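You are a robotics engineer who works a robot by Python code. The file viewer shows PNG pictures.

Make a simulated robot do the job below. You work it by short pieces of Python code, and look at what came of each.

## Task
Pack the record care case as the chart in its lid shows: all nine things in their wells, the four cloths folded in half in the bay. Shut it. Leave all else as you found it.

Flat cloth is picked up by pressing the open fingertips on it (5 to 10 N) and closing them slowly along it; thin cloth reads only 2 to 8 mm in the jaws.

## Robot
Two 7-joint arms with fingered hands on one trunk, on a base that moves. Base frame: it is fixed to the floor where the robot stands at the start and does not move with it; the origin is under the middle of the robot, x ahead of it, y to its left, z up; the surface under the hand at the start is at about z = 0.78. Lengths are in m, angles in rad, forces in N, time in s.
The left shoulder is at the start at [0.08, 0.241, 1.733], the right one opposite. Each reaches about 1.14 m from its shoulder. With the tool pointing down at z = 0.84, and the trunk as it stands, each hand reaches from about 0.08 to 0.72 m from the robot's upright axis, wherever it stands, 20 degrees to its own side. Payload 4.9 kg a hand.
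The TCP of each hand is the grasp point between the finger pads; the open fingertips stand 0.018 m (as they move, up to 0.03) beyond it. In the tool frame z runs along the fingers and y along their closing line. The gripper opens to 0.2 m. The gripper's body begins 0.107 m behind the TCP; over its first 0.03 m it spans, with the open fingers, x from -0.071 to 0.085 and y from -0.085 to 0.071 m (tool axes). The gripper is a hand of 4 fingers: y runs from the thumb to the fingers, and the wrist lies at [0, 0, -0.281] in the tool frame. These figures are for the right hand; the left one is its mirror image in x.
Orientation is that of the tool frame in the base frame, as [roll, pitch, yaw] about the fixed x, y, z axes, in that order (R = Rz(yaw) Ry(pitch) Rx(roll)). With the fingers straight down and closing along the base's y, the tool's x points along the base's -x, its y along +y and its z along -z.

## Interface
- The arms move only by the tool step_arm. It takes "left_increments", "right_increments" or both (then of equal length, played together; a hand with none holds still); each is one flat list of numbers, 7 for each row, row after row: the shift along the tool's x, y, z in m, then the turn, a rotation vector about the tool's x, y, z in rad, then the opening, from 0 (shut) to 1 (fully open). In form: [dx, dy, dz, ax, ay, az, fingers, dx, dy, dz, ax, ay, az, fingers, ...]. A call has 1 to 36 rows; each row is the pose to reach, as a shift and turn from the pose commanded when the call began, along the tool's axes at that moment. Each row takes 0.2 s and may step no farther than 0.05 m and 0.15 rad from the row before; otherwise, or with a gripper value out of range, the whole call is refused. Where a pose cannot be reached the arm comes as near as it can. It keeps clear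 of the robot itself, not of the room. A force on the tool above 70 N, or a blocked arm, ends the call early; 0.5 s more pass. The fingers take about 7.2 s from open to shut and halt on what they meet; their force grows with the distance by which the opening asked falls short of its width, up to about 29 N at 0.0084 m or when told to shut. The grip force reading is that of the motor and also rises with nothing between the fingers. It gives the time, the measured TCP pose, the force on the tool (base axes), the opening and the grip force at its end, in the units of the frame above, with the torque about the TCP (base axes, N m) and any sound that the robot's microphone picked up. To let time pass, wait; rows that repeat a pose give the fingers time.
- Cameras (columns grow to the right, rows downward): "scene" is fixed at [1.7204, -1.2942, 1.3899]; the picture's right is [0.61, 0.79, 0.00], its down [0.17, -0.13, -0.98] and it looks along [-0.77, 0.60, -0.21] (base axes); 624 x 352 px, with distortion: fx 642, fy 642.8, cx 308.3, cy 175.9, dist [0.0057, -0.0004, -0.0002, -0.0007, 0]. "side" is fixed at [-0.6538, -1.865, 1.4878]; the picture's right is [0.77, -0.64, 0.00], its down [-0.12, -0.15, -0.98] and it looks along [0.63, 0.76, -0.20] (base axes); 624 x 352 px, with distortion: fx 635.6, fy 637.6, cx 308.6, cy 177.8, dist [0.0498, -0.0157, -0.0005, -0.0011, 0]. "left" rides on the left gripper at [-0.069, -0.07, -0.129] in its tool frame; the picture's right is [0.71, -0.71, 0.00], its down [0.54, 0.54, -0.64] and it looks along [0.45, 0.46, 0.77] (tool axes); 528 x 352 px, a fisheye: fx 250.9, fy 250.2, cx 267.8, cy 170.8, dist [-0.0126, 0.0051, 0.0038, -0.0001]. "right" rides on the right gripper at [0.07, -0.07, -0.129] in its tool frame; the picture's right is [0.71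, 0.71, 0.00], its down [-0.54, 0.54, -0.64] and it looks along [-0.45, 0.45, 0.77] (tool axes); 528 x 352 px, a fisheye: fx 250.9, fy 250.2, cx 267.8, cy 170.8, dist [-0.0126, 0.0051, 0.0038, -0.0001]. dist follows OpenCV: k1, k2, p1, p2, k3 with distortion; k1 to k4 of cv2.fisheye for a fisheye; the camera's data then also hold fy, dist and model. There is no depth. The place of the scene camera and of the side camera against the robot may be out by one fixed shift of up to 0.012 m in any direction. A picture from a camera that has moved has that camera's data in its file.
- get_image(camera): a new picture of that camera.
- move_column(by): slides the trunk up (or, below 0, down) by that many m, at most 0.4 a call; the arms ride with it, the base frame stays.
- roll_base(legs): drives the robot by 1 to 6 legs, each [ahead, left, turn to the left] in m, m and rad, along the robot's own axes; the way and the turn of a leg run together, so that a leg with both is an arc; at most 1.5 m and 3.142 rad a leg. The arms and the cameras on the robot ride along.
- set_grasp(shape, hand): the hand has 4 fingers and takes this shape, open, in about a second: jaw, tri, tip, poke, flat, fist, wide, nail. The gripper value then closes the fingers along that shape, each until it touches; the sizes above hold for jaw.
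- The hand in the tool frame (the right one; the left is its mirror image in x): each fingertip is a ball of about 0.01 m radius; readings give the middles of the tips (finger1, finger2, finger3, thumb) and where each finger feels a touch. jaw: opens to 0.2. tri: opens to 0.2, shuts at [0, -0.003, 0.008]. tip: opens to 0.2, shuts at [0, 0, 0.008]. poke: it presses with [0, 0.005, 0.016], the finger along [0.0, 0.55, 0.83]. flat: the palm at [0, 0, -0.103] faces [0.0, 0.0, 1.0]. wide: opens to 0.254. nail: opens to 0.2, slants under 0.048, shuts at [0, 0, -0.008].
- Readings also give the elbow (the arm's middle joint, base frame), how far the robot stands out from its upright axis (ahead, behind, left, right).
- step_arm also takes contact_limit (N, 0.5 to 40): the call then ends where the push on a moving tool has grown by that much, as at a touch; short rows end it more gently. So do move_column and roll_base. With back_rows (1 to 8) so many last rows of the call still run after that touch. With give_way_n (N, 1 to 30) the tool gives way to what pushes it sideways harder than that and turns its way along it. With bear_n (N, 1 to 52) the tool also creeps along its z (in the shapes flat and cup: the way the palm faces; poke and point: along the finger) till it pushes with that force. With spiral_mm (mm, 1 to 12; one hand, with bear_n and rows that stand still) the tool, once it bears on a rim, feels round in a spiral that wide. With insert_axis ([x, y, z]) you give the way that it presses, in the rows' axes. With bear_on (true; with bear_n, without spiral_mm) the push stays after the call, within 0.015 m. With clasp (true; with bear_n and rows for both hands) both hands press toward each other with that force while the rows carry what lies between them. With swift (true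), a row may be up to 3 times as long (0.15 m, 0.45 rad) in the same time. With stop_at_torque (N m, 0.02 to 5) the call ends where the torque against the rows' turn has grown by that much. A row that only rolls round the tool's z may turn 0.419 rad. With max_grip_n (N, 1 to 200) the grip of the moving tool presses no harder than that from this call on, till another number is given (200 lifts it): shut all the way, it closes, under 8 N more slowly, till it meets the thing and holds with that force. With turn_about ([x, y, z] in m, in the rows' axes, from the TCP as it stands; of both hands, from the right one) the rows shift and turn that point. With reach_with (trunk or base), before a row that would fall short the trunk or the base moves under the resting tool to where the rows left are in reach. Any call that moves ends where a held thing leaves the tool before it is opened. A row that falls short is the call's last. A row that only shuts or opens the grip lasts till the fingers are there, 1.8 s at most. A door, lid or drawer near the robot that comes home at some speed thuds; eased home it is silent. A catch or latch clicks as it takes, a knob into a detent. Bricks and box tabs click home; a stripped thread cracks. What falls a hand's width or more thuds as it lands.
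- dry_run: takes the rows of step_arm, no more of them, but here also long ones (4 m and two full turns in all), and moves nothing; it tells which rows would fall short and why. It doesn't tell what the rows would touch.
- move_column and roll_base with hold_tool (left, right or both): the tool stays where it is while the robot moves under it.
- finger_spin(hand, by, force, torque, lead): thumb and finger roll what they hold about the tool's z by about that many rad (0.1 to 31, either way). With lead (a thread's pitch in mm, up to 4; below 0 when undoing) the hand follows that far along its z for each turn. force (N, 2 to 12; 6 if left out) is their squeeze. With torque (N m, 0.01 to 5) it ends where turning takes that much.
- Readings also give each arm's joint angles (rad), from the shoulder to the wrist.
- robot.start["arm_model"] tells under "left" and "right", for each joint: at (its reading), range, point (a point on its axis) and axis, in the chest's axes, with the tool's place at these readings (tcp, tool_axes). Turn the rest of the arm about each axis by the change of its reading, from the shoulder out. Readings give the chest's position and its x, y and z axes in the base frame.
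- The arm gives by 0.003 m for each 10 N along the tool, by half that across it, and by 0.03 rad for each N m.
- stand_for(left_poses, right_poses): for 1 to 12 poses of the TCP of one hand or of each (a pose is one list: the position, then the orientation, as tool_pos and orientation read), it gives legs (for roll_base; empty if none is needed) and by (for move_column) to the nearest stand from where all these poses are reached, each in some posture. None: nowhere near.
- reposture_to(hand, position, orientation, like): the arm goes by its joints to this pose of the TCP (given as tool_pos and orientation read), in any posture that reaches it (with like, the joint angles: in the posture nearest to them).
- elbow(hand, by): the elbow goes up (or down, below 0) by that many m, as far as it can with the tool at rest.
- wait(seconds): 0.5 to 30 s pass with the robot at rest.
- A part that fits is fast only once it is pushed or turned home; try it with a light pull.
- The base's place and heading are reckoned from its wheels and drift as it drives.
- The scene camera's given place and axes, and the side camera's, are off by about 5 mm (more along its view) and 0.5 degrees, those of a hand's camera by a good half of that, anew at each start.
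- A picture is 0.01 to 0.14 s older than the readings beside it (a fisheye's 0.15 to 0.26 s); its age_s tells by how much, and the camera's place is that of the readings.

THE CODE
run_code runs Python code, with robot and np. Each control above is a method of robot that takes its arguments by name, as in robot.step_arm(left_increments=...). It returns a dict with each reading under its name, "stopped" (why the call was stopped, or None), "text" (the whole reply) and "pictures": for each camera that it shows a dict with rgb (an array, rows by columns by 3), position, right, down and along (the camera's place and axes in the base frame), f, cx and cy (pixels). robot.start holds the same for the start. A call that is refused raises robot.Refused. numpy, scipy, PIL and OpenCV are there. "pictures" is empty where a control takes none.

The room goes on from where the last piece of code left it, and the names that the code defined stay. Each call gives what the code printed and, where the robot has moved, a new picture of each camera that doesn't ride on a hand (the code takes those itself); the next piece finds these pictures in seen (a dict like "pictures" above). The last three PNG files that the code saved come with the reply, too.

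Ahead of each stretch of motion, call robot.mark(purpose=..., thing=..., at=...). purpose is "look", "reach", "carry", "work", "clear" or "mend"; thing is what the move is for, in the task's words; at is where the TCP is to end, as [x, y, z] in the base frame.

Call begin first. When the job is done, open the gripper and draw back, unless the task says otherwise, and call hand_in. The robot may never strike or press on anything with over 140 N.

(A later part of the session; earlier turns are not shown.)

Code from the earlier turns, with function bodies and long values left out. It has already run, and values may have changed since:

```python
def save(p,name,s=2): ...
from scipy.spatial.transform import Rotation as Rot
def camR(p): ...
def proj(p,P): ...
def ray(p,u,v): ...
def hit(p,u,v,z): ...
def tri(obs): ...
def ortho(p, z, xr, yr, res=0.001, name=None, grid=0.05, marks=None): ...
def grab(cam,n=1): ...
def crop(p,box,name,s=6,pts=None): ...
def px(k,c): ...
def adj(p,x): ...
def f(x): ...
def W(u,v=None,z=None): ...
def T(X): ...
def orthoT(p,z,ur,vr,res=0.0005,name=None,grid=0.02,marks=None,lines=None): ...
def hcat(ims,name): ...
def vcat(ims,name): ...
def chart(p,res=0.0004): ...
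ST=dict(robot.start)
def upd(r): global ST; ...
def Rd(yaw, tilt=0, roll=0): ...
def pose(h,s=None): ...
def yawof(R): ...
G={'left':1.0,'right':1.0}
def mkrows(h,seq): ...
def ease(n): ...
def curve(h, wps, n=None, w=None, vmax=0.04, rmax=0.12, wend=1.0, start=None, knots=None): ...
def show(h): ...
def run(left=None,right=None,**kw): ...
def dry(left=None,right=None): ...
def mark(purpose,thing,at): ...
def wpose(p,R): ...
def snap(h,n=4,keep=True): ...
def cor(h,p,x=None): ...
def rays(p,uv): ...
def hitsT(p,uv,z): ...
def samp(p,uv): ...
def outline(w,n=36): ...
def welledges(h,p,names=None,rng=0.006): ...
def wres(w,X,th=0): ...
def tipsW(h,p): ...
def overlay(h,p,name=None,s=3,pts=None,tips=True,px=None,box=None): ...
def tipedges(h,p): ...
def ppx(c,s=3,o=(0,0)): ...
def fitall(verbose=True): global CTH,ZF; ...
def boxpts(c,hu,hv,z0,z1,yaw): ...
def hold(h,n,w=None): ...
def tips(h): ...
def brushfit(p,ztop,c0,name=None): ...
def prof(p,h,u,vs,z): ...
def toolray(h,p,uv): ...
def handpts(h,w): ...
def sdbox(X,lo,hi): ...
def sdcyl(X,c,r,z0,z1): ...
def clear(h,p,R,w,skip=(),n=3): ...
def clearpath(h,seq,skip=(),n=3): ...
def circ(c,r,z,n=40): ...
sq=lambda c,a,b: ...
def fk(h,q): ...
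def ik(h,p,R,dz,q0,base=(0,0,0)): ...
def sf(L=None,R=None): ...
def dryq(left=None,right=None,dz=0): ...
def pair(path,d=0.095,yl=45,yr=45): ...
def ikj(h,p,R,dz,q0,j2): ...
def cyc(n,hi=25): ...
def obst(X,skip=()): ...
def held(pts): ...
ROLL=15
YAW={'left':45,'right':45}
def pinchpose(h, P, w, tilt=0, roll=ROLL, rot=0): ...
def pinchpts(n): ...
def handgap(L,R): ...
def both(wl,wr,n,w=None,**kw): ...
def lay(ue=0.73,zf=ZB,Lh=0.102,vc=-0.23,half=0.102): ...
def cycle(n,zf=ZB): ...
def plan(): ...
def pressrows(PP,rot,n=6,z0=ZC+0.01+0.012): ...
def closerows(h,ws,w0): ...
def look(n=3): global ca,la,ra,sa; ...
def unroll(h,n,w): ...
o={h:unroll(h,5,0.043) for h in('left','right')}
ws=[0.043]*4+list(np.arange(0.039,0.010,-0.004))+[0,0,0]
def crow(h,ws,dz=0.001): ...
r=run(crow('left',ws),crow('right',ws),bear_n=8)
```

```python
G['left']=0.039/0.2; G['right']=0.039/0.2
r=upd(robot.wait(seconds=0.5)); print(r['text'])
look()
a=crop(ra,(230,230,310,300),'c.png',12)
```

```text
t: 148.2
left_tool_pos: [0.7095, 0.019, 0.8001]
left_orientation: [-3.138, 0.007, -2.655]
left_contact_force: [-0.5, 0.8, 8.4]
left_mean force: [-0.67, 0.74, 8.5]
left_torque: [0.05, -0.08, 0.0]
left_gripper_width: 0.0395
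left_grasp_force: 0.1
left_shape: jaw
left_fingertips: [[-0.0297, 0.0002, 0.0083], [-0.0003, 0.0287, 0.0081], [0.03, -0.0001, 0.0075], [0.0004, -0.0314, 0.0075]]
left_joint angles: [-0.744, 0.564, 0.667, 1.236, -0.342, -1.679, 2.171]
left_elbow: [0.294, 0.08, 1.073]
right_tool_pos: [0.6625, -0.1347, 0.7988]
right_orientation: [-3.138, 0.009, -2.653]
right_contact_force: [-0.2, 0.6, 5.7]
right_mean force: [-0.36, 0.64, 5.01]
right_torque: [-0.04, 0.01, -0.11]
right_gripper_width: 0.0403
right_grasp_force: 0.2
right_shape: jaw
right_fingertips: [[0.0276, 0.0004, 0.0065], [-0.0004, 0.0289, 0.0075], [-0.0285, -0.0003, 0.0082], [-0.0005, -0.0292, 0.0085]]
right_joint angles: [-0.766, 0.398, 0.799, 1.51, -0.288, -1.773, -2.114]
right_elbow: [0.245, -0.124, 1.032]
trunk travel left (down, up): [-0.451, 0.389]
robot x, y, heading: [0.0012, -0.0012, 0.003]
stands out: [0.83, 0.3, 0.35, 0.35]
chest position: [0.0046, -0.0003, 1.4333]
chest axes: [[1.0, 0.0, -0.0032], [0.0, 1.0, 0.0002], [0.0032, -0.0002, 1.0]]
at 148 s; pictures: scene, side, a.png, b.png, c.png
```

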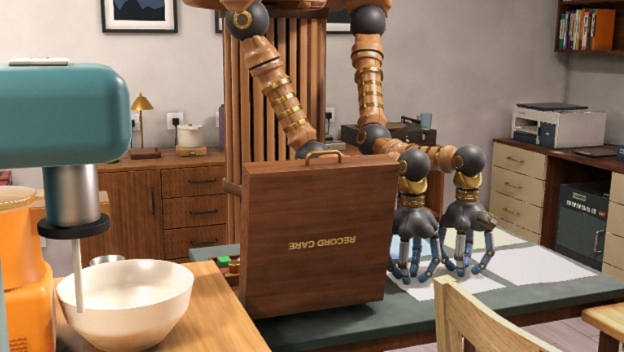

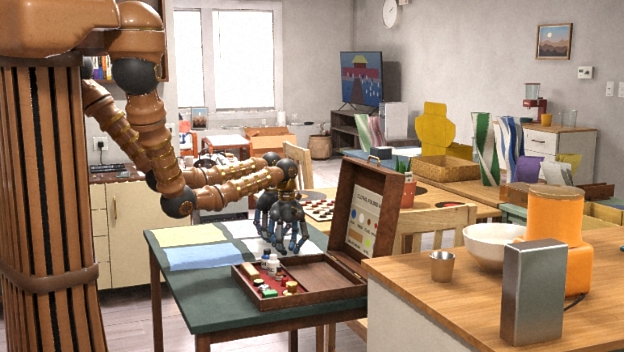

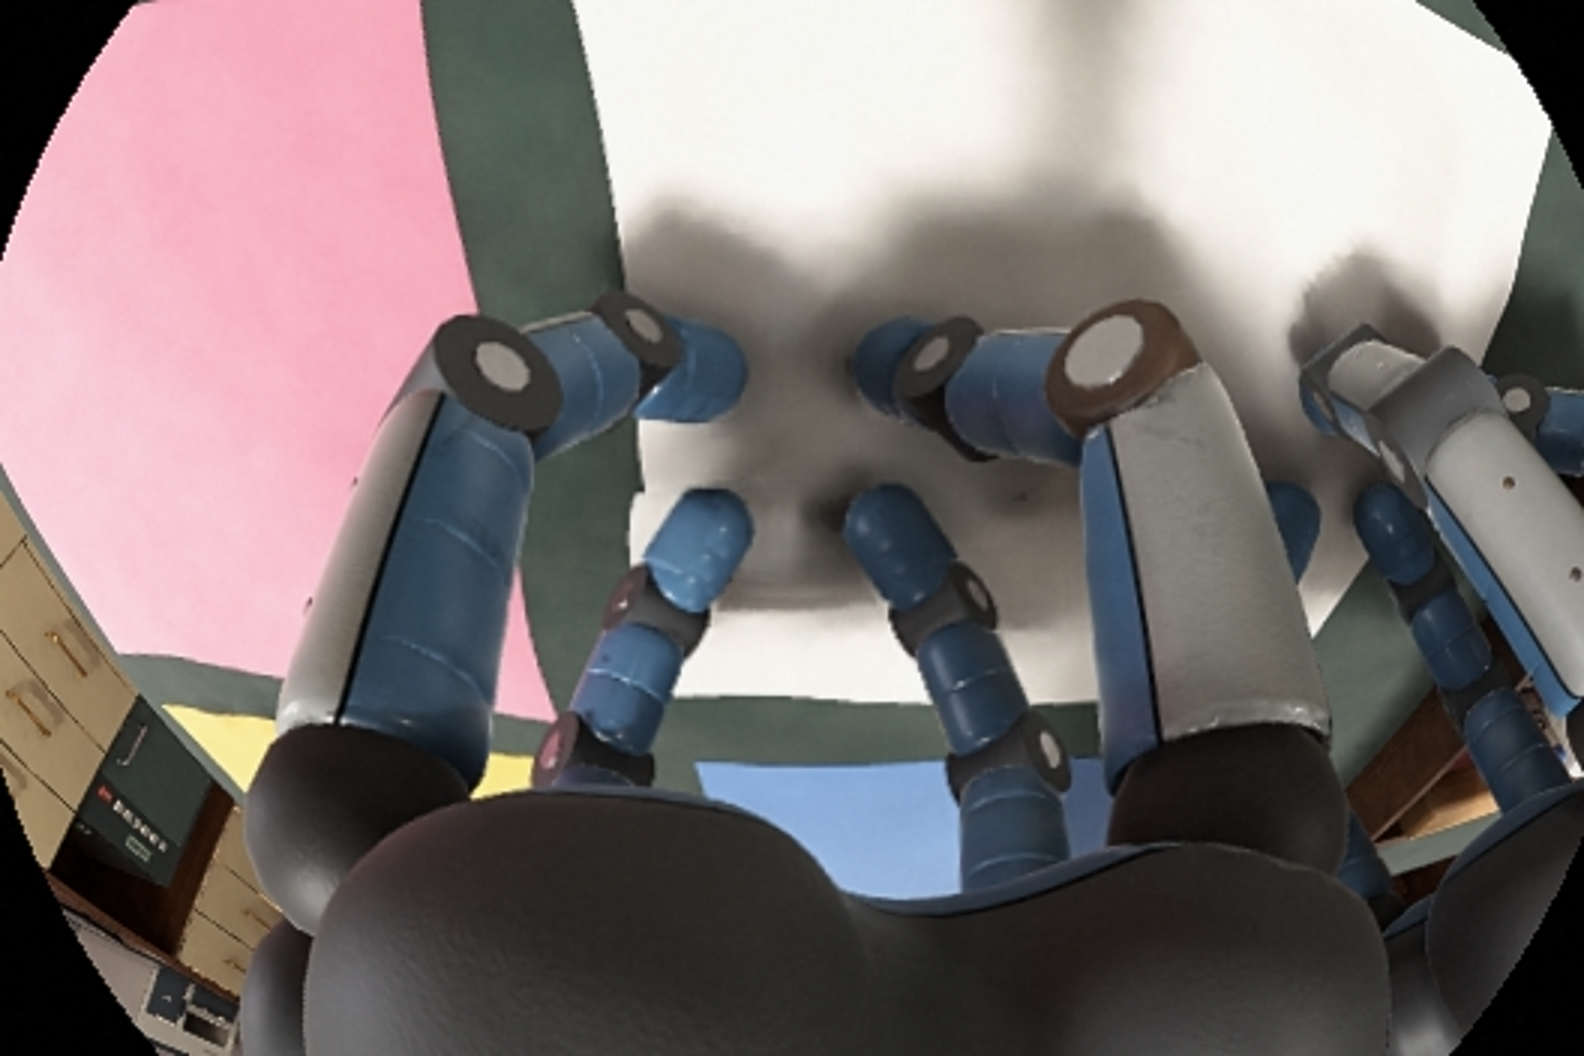

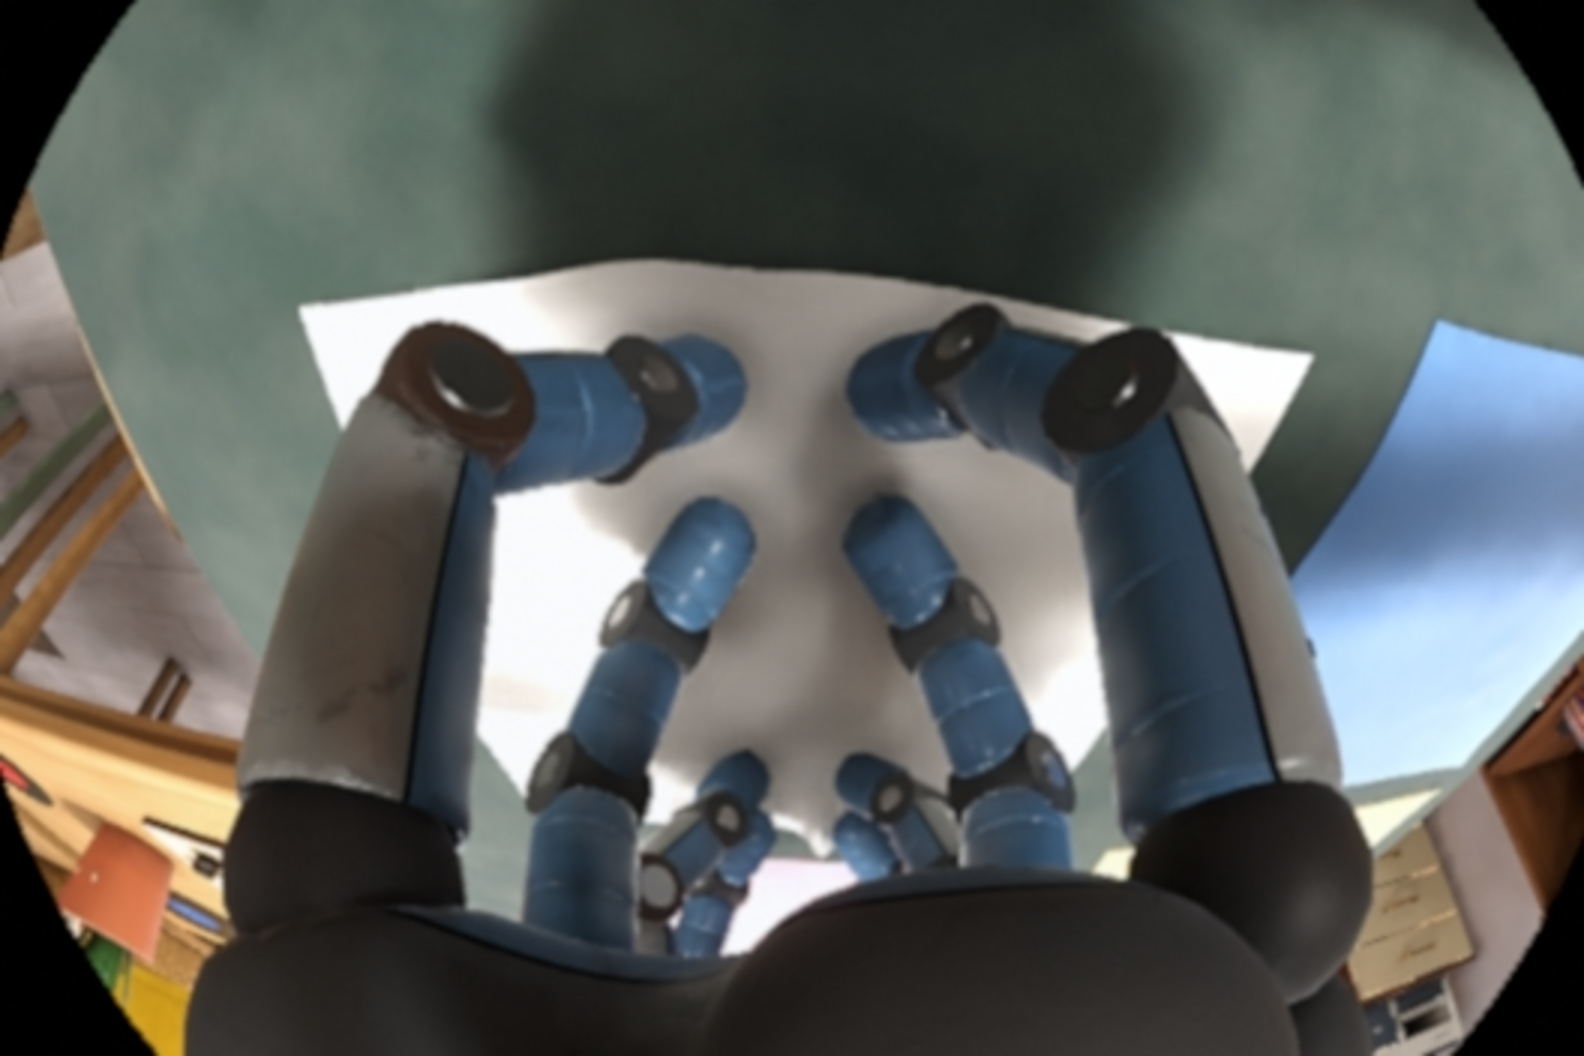

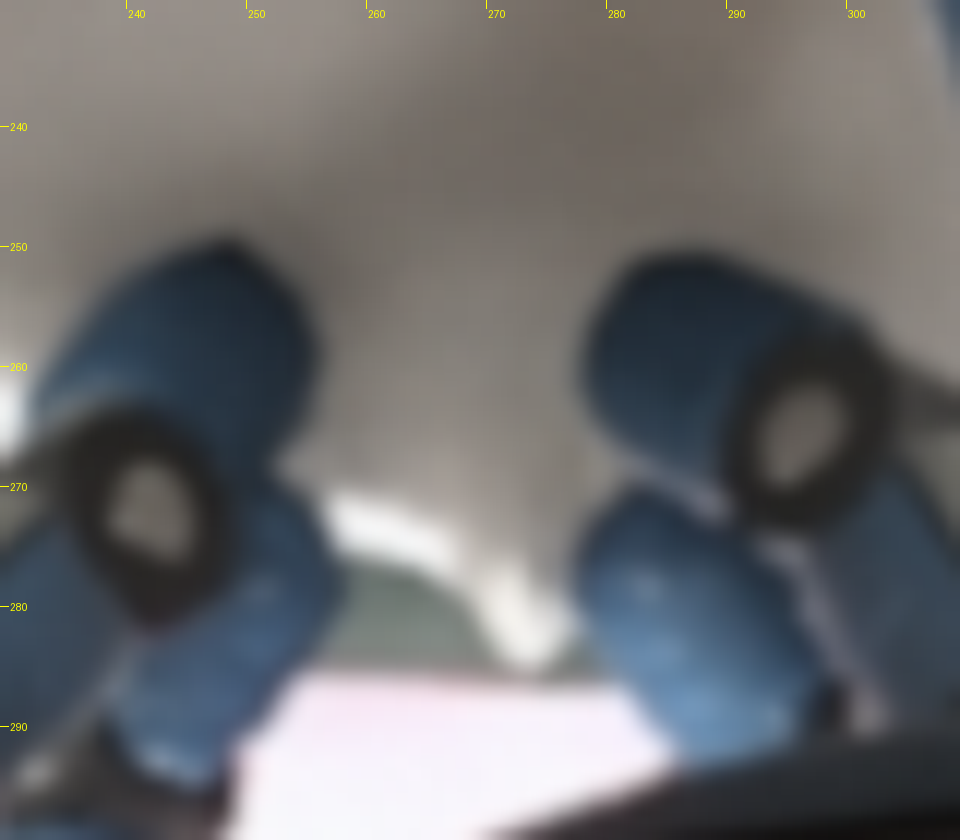

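```python
ws=[0.039]*3+[0,0,0]
for k in ('left_touch','right_touch'): ST.pop(k,None)
r=run(crow('left',ws,0.0),crow('right',ws,0.001),bear_n=8)
print(r['text'])
look()
```

```text
t 152.3 stopped: None ["left joints allow a turn about the tool's z of: [5.585, -1.047]", "right joints allow a turn about the tool's z of: [1.745, -1.047]"]
left T [0.6688 0.2371 0.7986] yaw 45.9 z [ 0.007  0.003 -1.   ] w 0.0157 gf 20.2 F [-1.6 -0.6 10.4] tq [0.37 0.05 0.1 ] q [-0.742, 0.564, 0.667, 1.234, -0.34, -1.676, 2.171]
right T [0.6719 0.0763 0.797 ] yaw 45.9 z [ 0.007  0.003 -1.   ] w 0.0059 gf 20.1 F [-0.3 -1.1  7.5] tq [-0.1  -0.11 -0.12] q [-0.764, 0.398, 0.798, 1.504, -0.286, -1.77, -2.112]
t: 152.3
left_tool_pos: [0.7093, 0.0188, 0.7986]
left_orientation: [-3.138, 0.007, -2.655]
left_contact_force: [-1.7, -0.1, 10.4]
left_mean force: [-0.45, 0.18, 7.64]
left_torque: [0.37, -0.07, 0.1]
left_gripper_width: 0.0157
left_grasp_force: 20.2
left_shape: jaw
left_fingertips: [[-0.0087, -0.0035, 0.0069], [0.0041, 0.0099, 0.0058], [0.009, -0.0014, 0.0006], [-0.0008, -0.0129, 0.0053]]
left_joint angles: [-0.742, 0.564, 0.667, 1.234, -0.34, -1.676, 2.171]
left_elbow: [0.293, 0.08, 1.073]
right_tool_pos: [0.6626, -0.1351, 0.797]
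right_orientation: [-3.138, 0.007, -2.655]
right_contact_force: [-0.6, -1.0, 7.5]
right_mean force: [-0.31, -0.53, 7.64]
right_torque: [-0.13, -0.07, -0.12]
right_gripper_width: 0.0059
right_grasp_force: 20.1
right_shape: jaw
right_fingertips: [[0.019, -0.0003, 0.0041], [0.0001, 0.0127, 0.0027], [-0.0133, 0.0021, 0.0059], [0.0001, -0.0013, 0.0064]]
right_joint angles: [-0.764, 0.398, 0.798, 1.504, -0.286, -1.77, -2.112]
right_elbow: [0.245, -0.124, 1.032]
left joints allow a turn about the tool's z of: [5.585, -1.047]
right joints allow a turn about the tool's z of: [1.745, -1.047]
trunk travel left (down, up): [-0.451, 0.389]
robot x, y, heading: [0.0012, -0.0012, 0.003]
stands out: [0.83, 0.3, 0.35, 0.35]
chest position: [0.0043, -0.0005, 1.4333]
chest axes: [[1.0, 0.0, -0.003], [0.0, 1.0, 0.0004], [0.003, -0.0004, 1.0]]
at 152 s; pictures: scene, side, a.png, b.png
```

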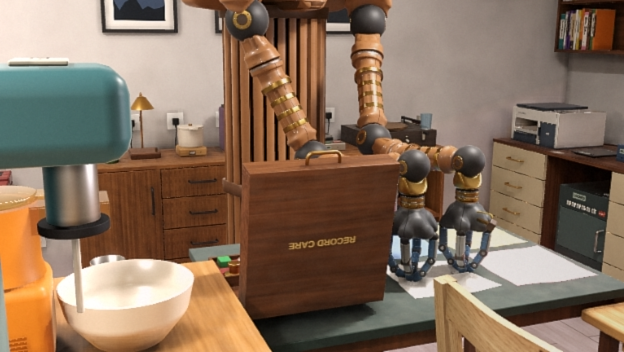

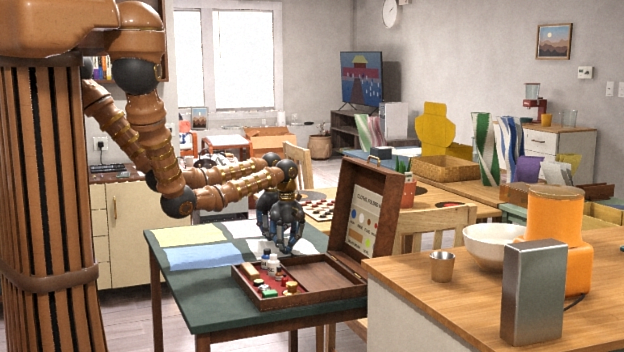

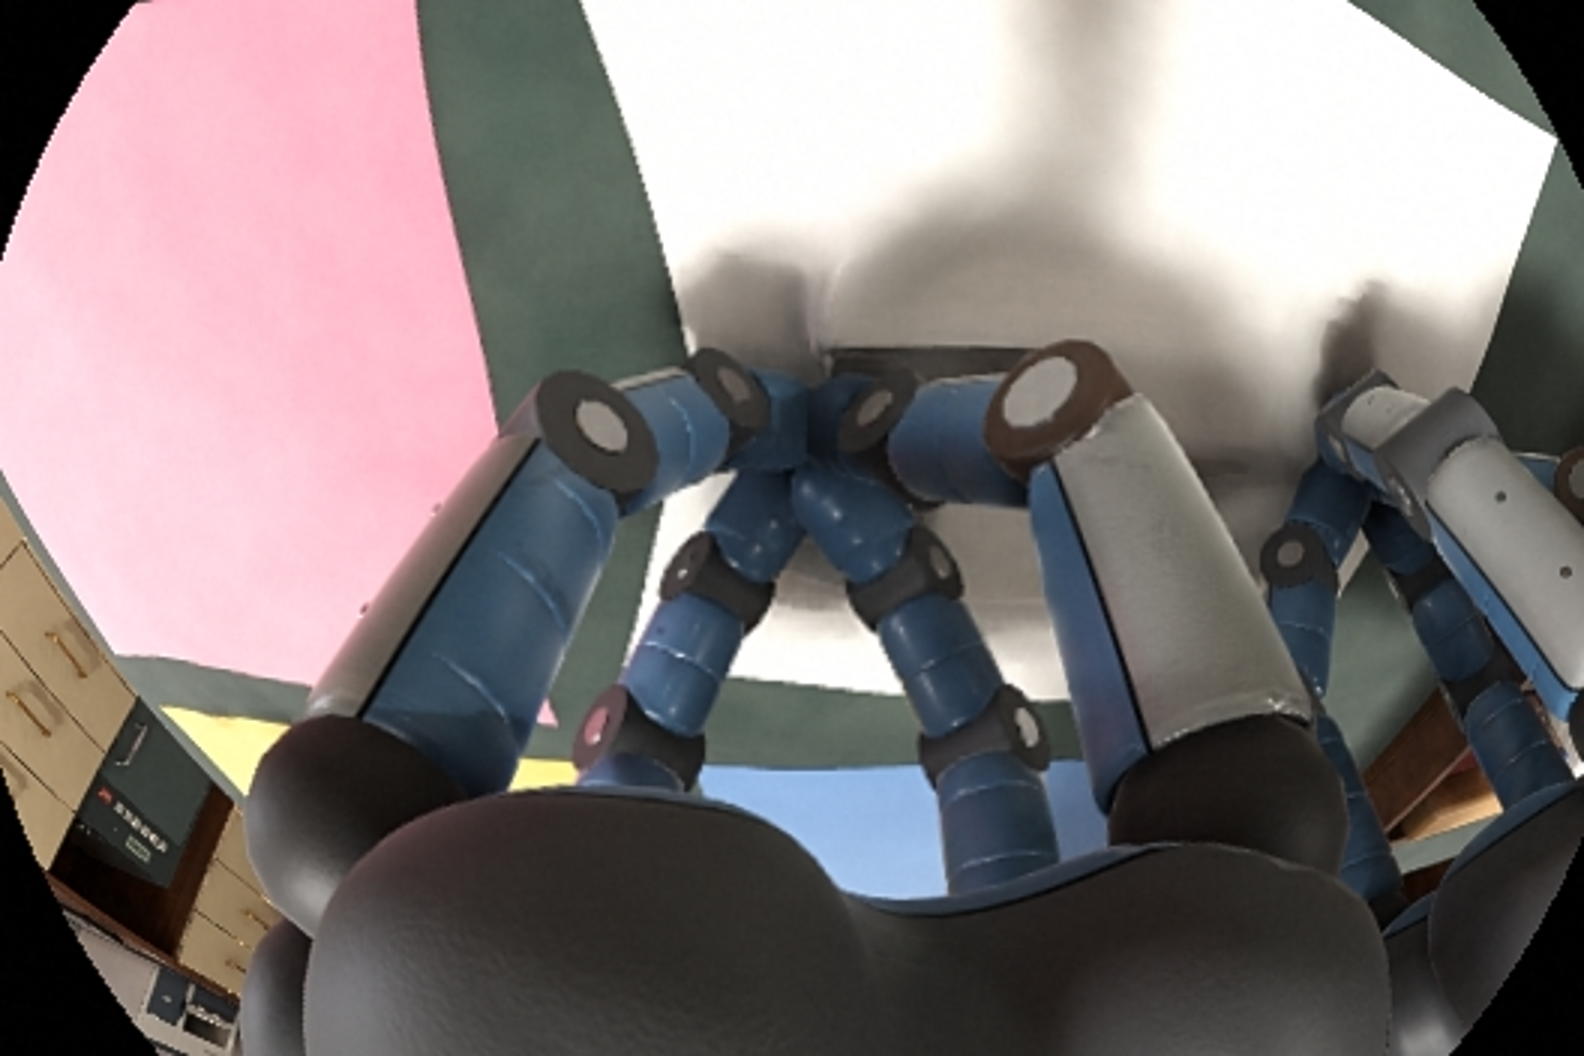

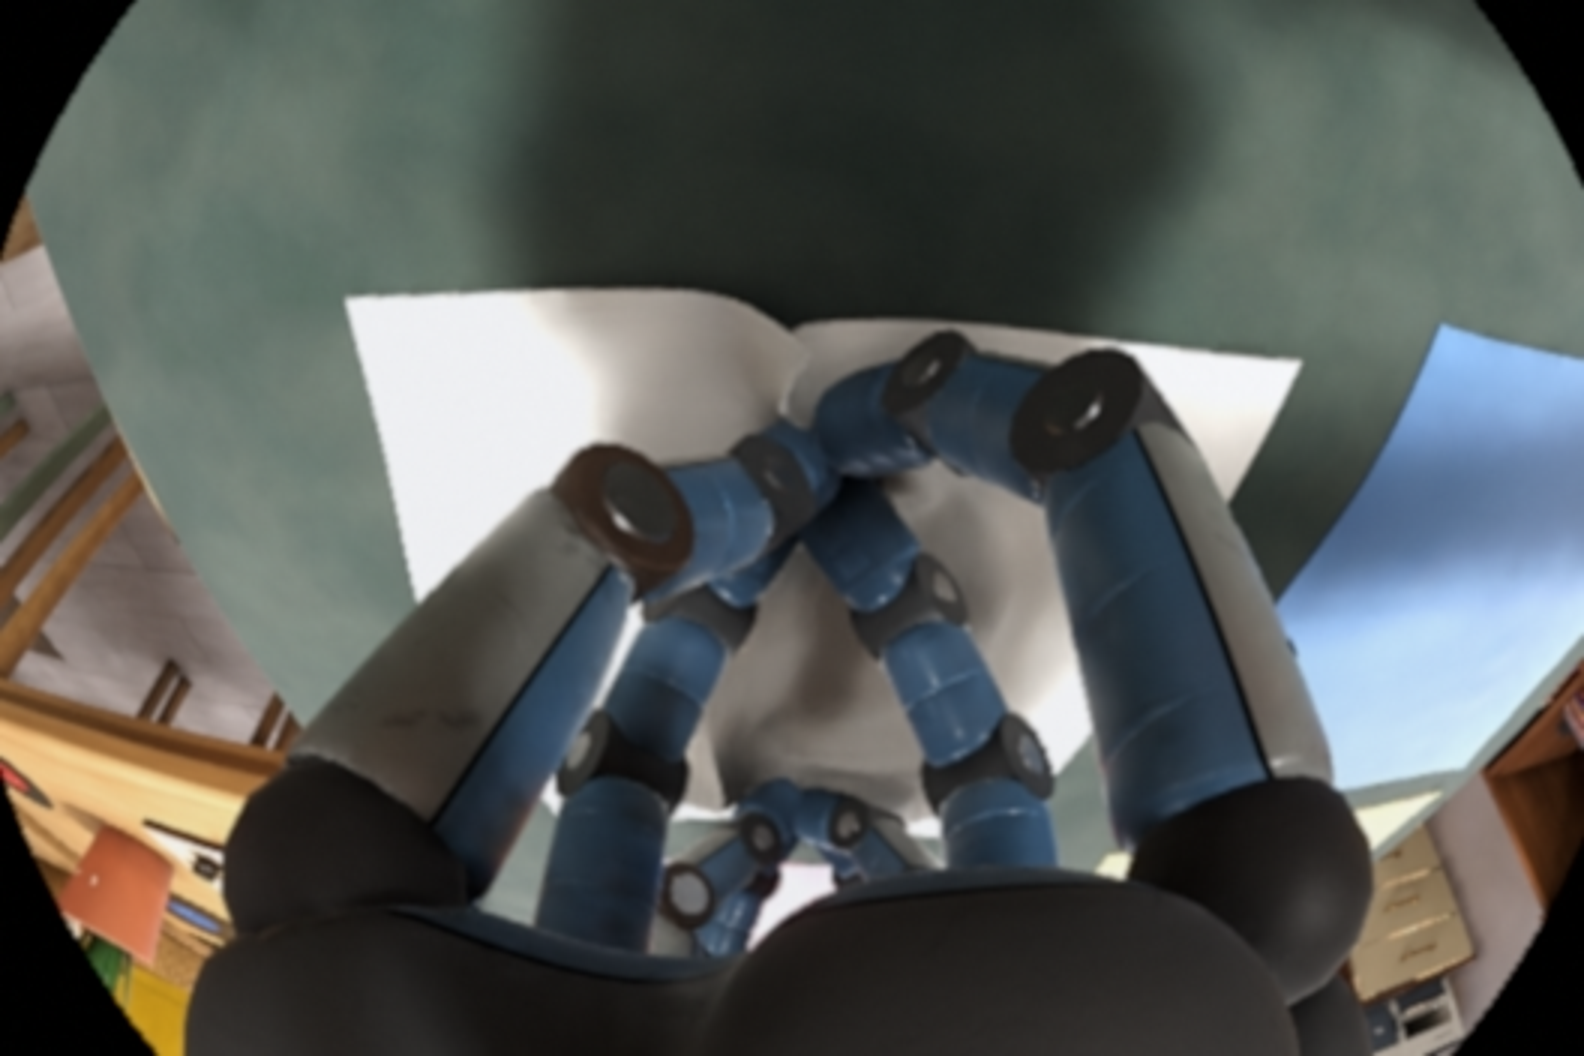

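```python
pl,Rl=pose('left'); pr,Rr=pose('right')
mark('work','white cloth',(0.67,0.157,0.85))
L,R=both([(pl+[0,0.002,0.05],Rl)],[(pr+[0,-0.002,0.05],Rr)],n=7)
r=run(L,R)
print(r['left_fingertips'],r['right_fingertips'])
look()
```

```text
t 154.3 stopped: None ["left joints allow a turn about the tool's z of: [5.585, -1.222]", "right joints allow a turn about the tool's z of: [1.396, -1.047]"]
left T [0.6687 0.2392 0.8453] yaw 45.9 z [ 0.005  0.002 -1.   ] w 0.0157 gf 20.0 F [-1.  -0.6  1.5] tq [ 0.23 -0.21 -0.02] q [-0.75, 0.576, 0.658, 1.332, -0.349, -1.784, 2.152]
right T [0.6713 0.074  0.8437] yaw 45.9 z [ 0.007  0.005 -1.   ] w 0.0059 gf 20.1 F [-0.3 -0.2 -0.9] tq [ 0.02 -0.04 -0.14] q [-0.754, 0.412, 0.771, 1.6, -0.295, -1.878, -2.128]
[[-0.0087, -0.0035, 0.0069], [0.0043, 0.0095, 0.0065], [0.008, -0.003, 0.0006], [-0.0003, -0.014, 0.0054]] [[0.0192, -0.0003, 0.0037], [0.0001, 0.0127, 0.0027], [-0.0133, 0.0021, 0.0059], [0.0001, -0.0013, 0.0064]]
at 163 s; pictures: scene, side, a.png, b.png
```

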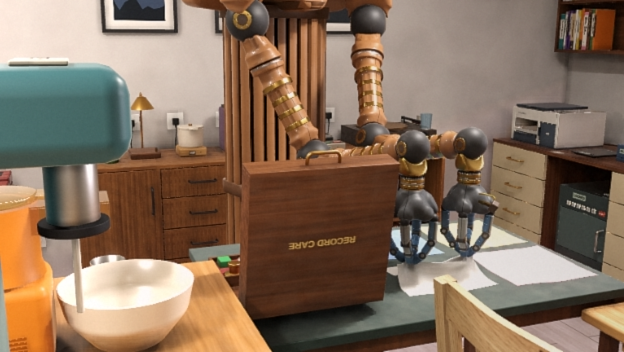

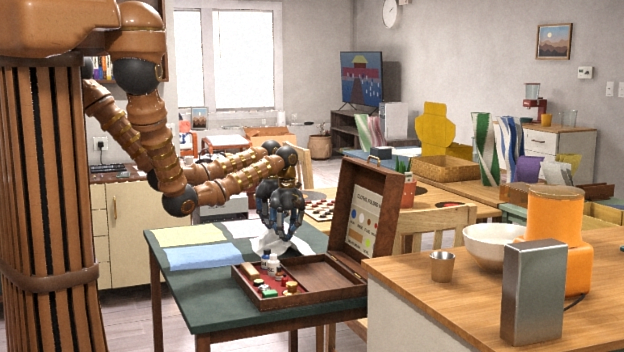

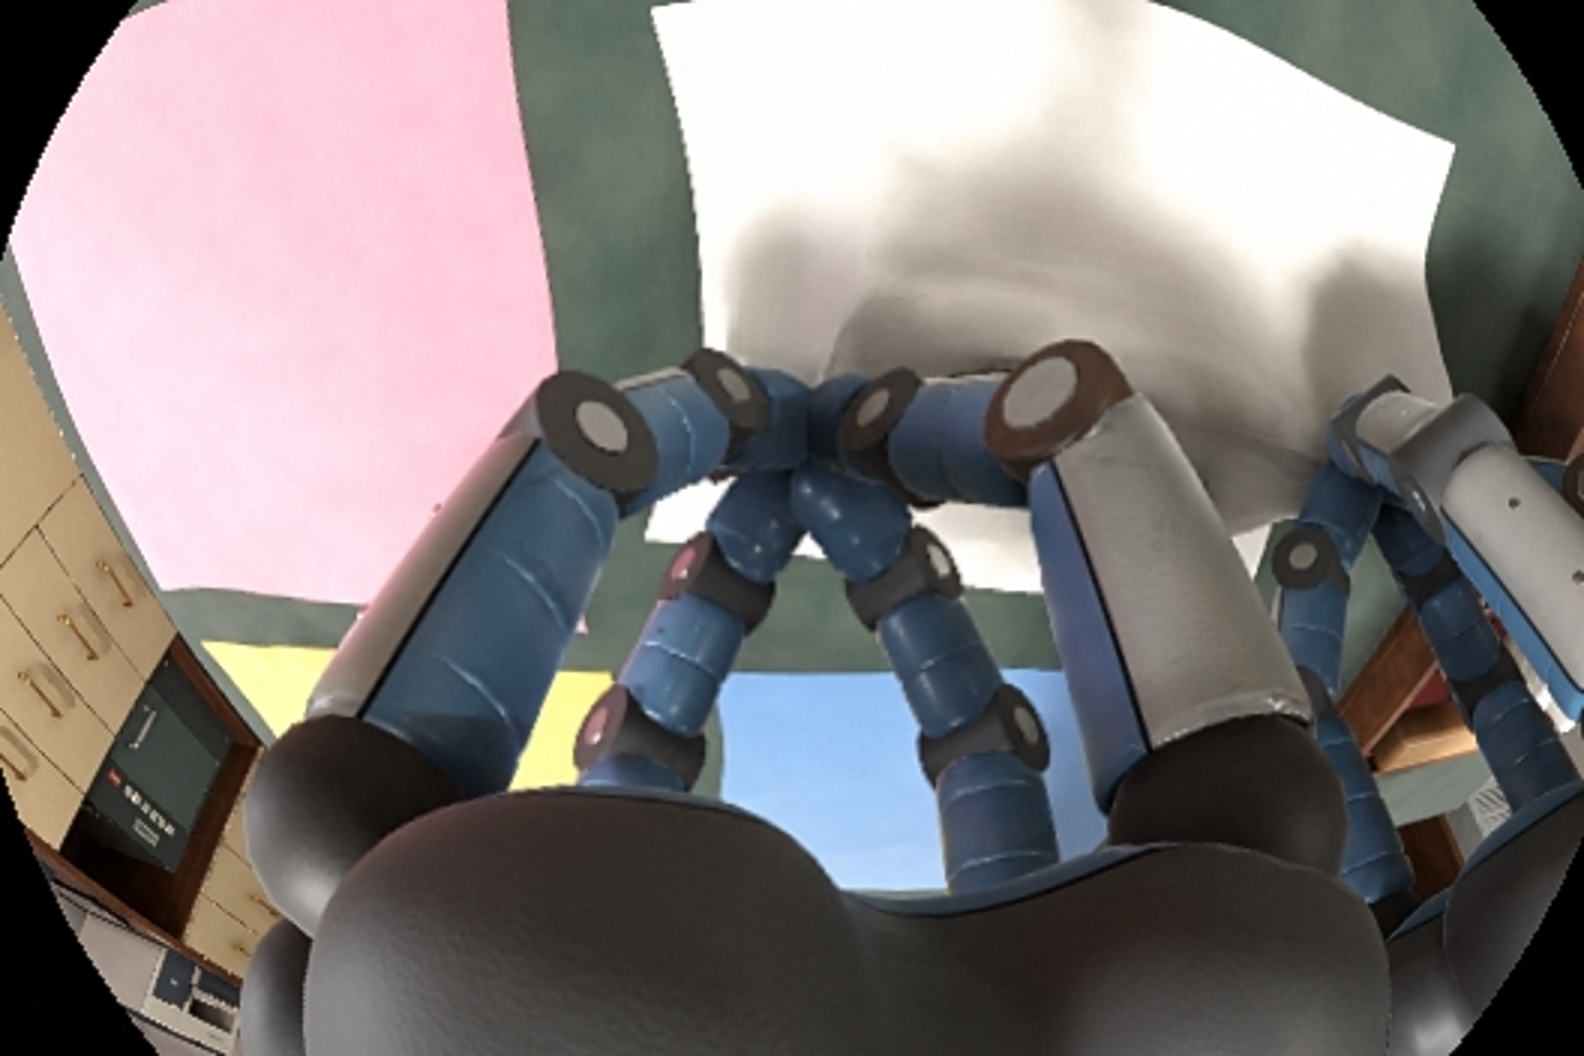

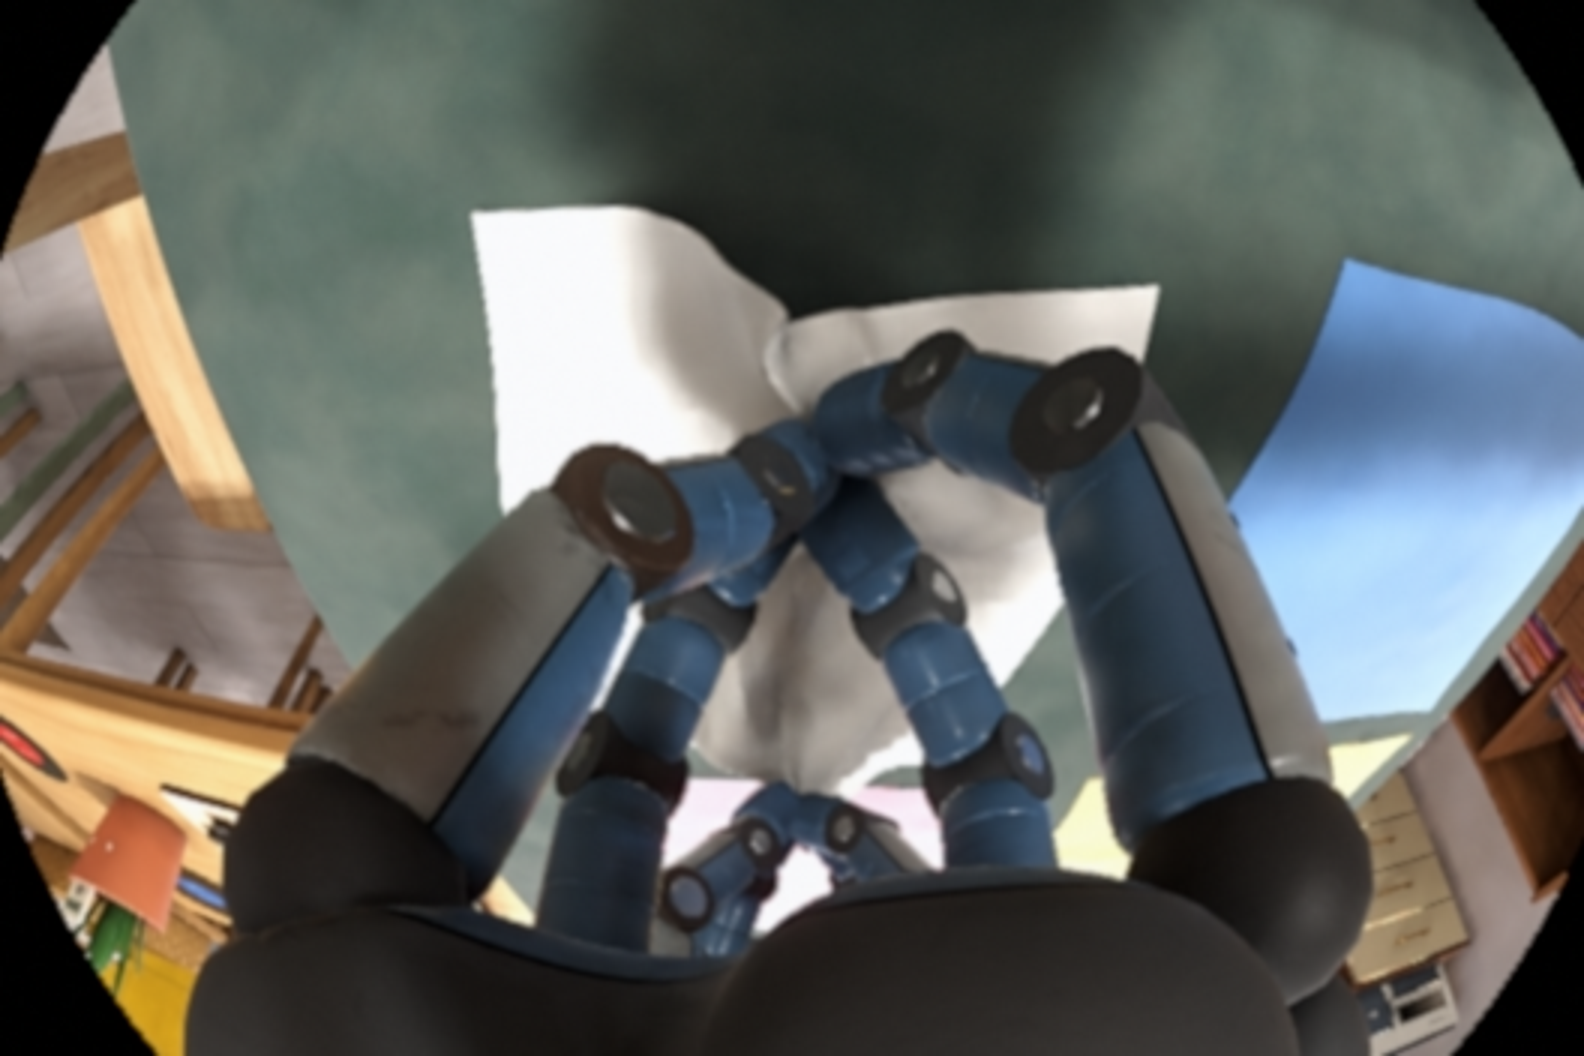

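```python
def pp(h,u,v,z,tilt=0,roll=0,yaw=None):
    R=Rd(YAW[h] if yaw is None else yaw,tilt,roll)
    return np.array([u,v,z])-R@np.array([0,0,0.008]),R
wl=[pp('left',0.669,0.238,0.90,10),pp('left',0.669,0.225,0.96,22)]
wr=[pp('right',0.671,0.072,0.90,10),pp('right',0.670,0.059,0.96,22)]
L,R=both(wl,wr,n=10)
print(len(L)); dry(L,R)
print(handgap(L,R))
mark('work','white cloth',(0.67,0.142,0.96))
r=run(L,R)
r=upd(robot.wait(seconds=0.5))
look()
crop(sa,(200,170,360,290),'c.png',6)
crop(ca,(370,170,540,290),'d.png',6)
hcat(['c.png','d.png'],'c.png')
```

```text
10
every row is in reach
left fingertips at the last pose, as now bent (base frame): [[0.714, 0.008, 0.964], [0.698, 0.014, 0.957], [0.697, 0.001, 0.965], [0.71, -0.005, 0.966]]
right fingertips at the last pose, as now bent (base frame): [[0.639, -0.161, 0.959], [0.649, -0.139, 0.961], [0.666, -0.143, 0.965], [0.656, -0.152, 0.962]]
(0.0451, 1)
t 168.9 stopped: stopped in row 9 (left hand): the held thing left the tool; the commanded pose is now the measured one ["left joints allow a turn about the tool's z of: [5.585, -1.047]", "right joints allow a turn about the tool's z of: [2.443, -1.047]", 'stopped in row 9 (left hand): the held thing left the tool; the commanded pose is now the measured one']
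left T [0.666  0.2283 0.9576] yaw 46.6 z [ 0.342  0.002 -0.94 ] w 0.0123 gf 0.1 F [-0.  -0.3  1.2] tq [0.24 0.23 0.11] q [-0.878, 0.436, 0.663, 1.791, -0.236, -1.777, 2.162]
right T [0.6673 0.0632 0.9575] yaw 46.8 z [ 0.337 -0.002 -0.941] w 0.0059 gf 20.1 F [-0.2  0.  -2. ] tq [ 0.05 -0.03 -0.23] q [-0.859, 0.29, 0.705, 1.99, -0.354, -1.871, -2.063]
Traceback (most recent call last):
  File "code76", line 15, in <module>
    hcat(['c.png','d.png'],'c.png')
    ~~~~^^^^^^^^^^^^^^^^^^^^^^^^^^^
  File "code5", line 29, in hcat
    w=sum(i.width for i in ims); h=max(i.height for i in ims); I=Image.new('RGB',(w,h)); x=0
  File "code5", line 29, in <genexpr>
    w=sum(i.width for i in ims); h=max(i.height for i in ims); I=Image.new('RGB',(w,h)); x=0
          ^^^^^^^
AttributeError: 'str' object has no attribute 'width'
at 179 s; pictures: scene, side, b.png, c.png, d.png
```

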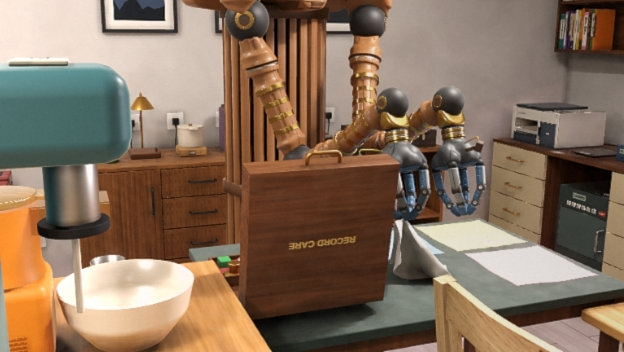

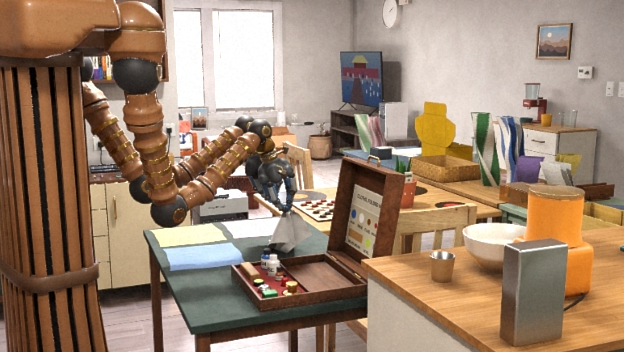

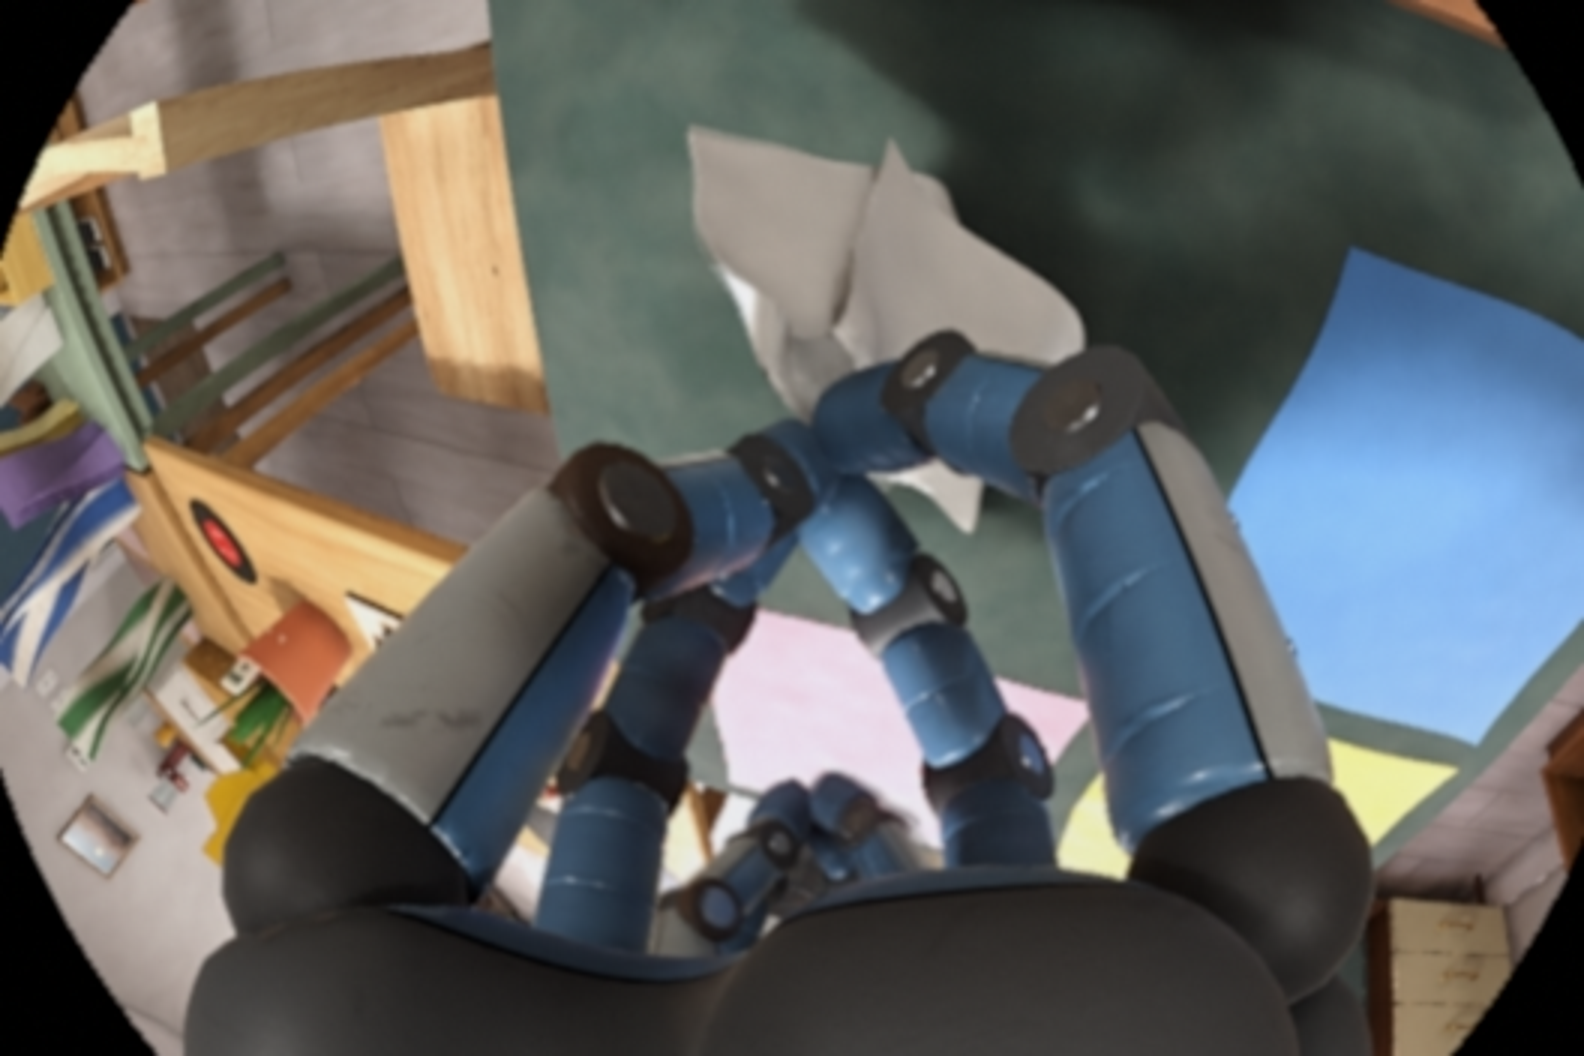

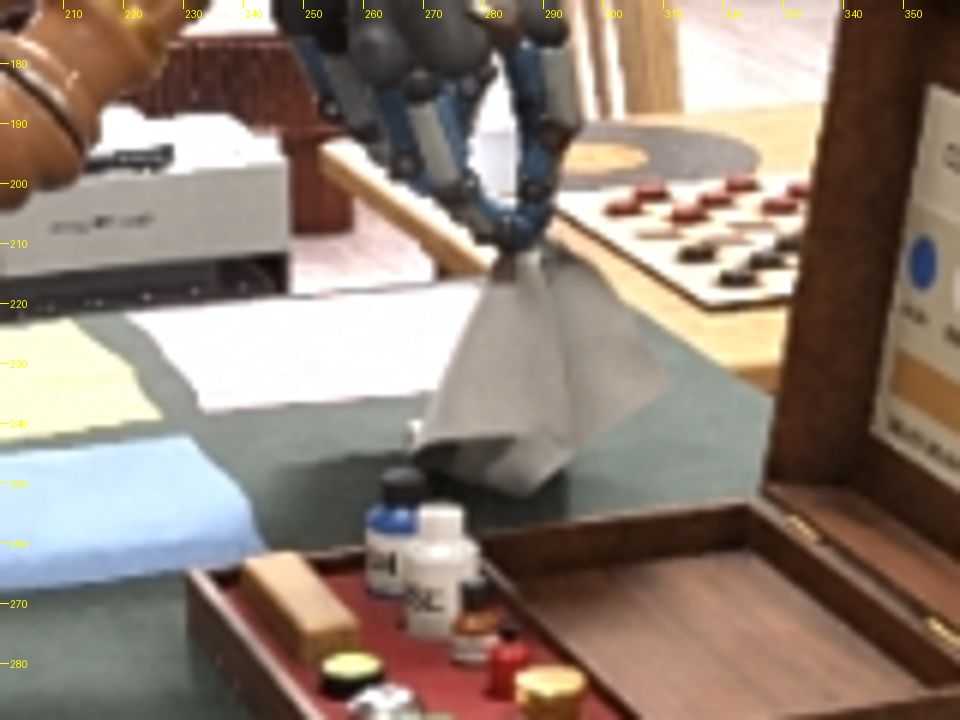

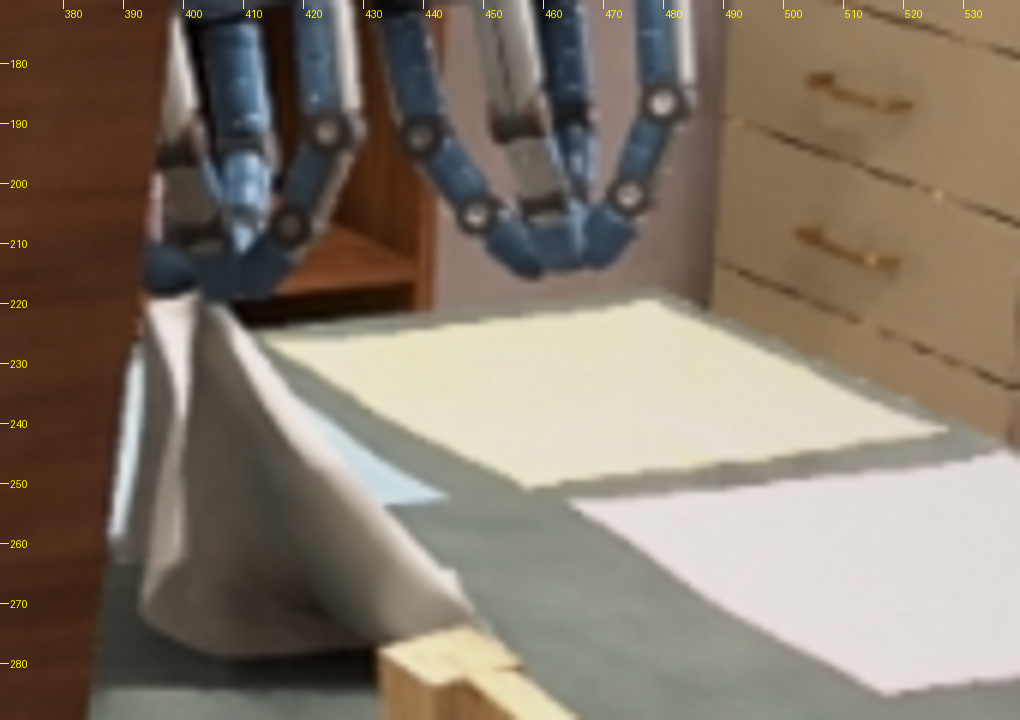

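```python
look()
print(ST['left_fingertips'],ST['right_fingertips'],ST['left_gripper_width'],ST['right_gripper_width'])
import os
os.remove('b.png')
```

```text
[[-0.0113, 0.0031, 0.0087], [0.0017, 0.0083, 0.0062], [0.012, -0.0013, 0.0041], [0.0001, -0.004, 0.0081]] [[0.0192, -0.0003, 0.0037], [0.0001, 0.0127, 0.0027], [-0.0133, 0.0021, 0.0059], [0.0001, -0.0013, 0.0064]] 0.0 0.0059
at 190 s; pictures: a.png
```

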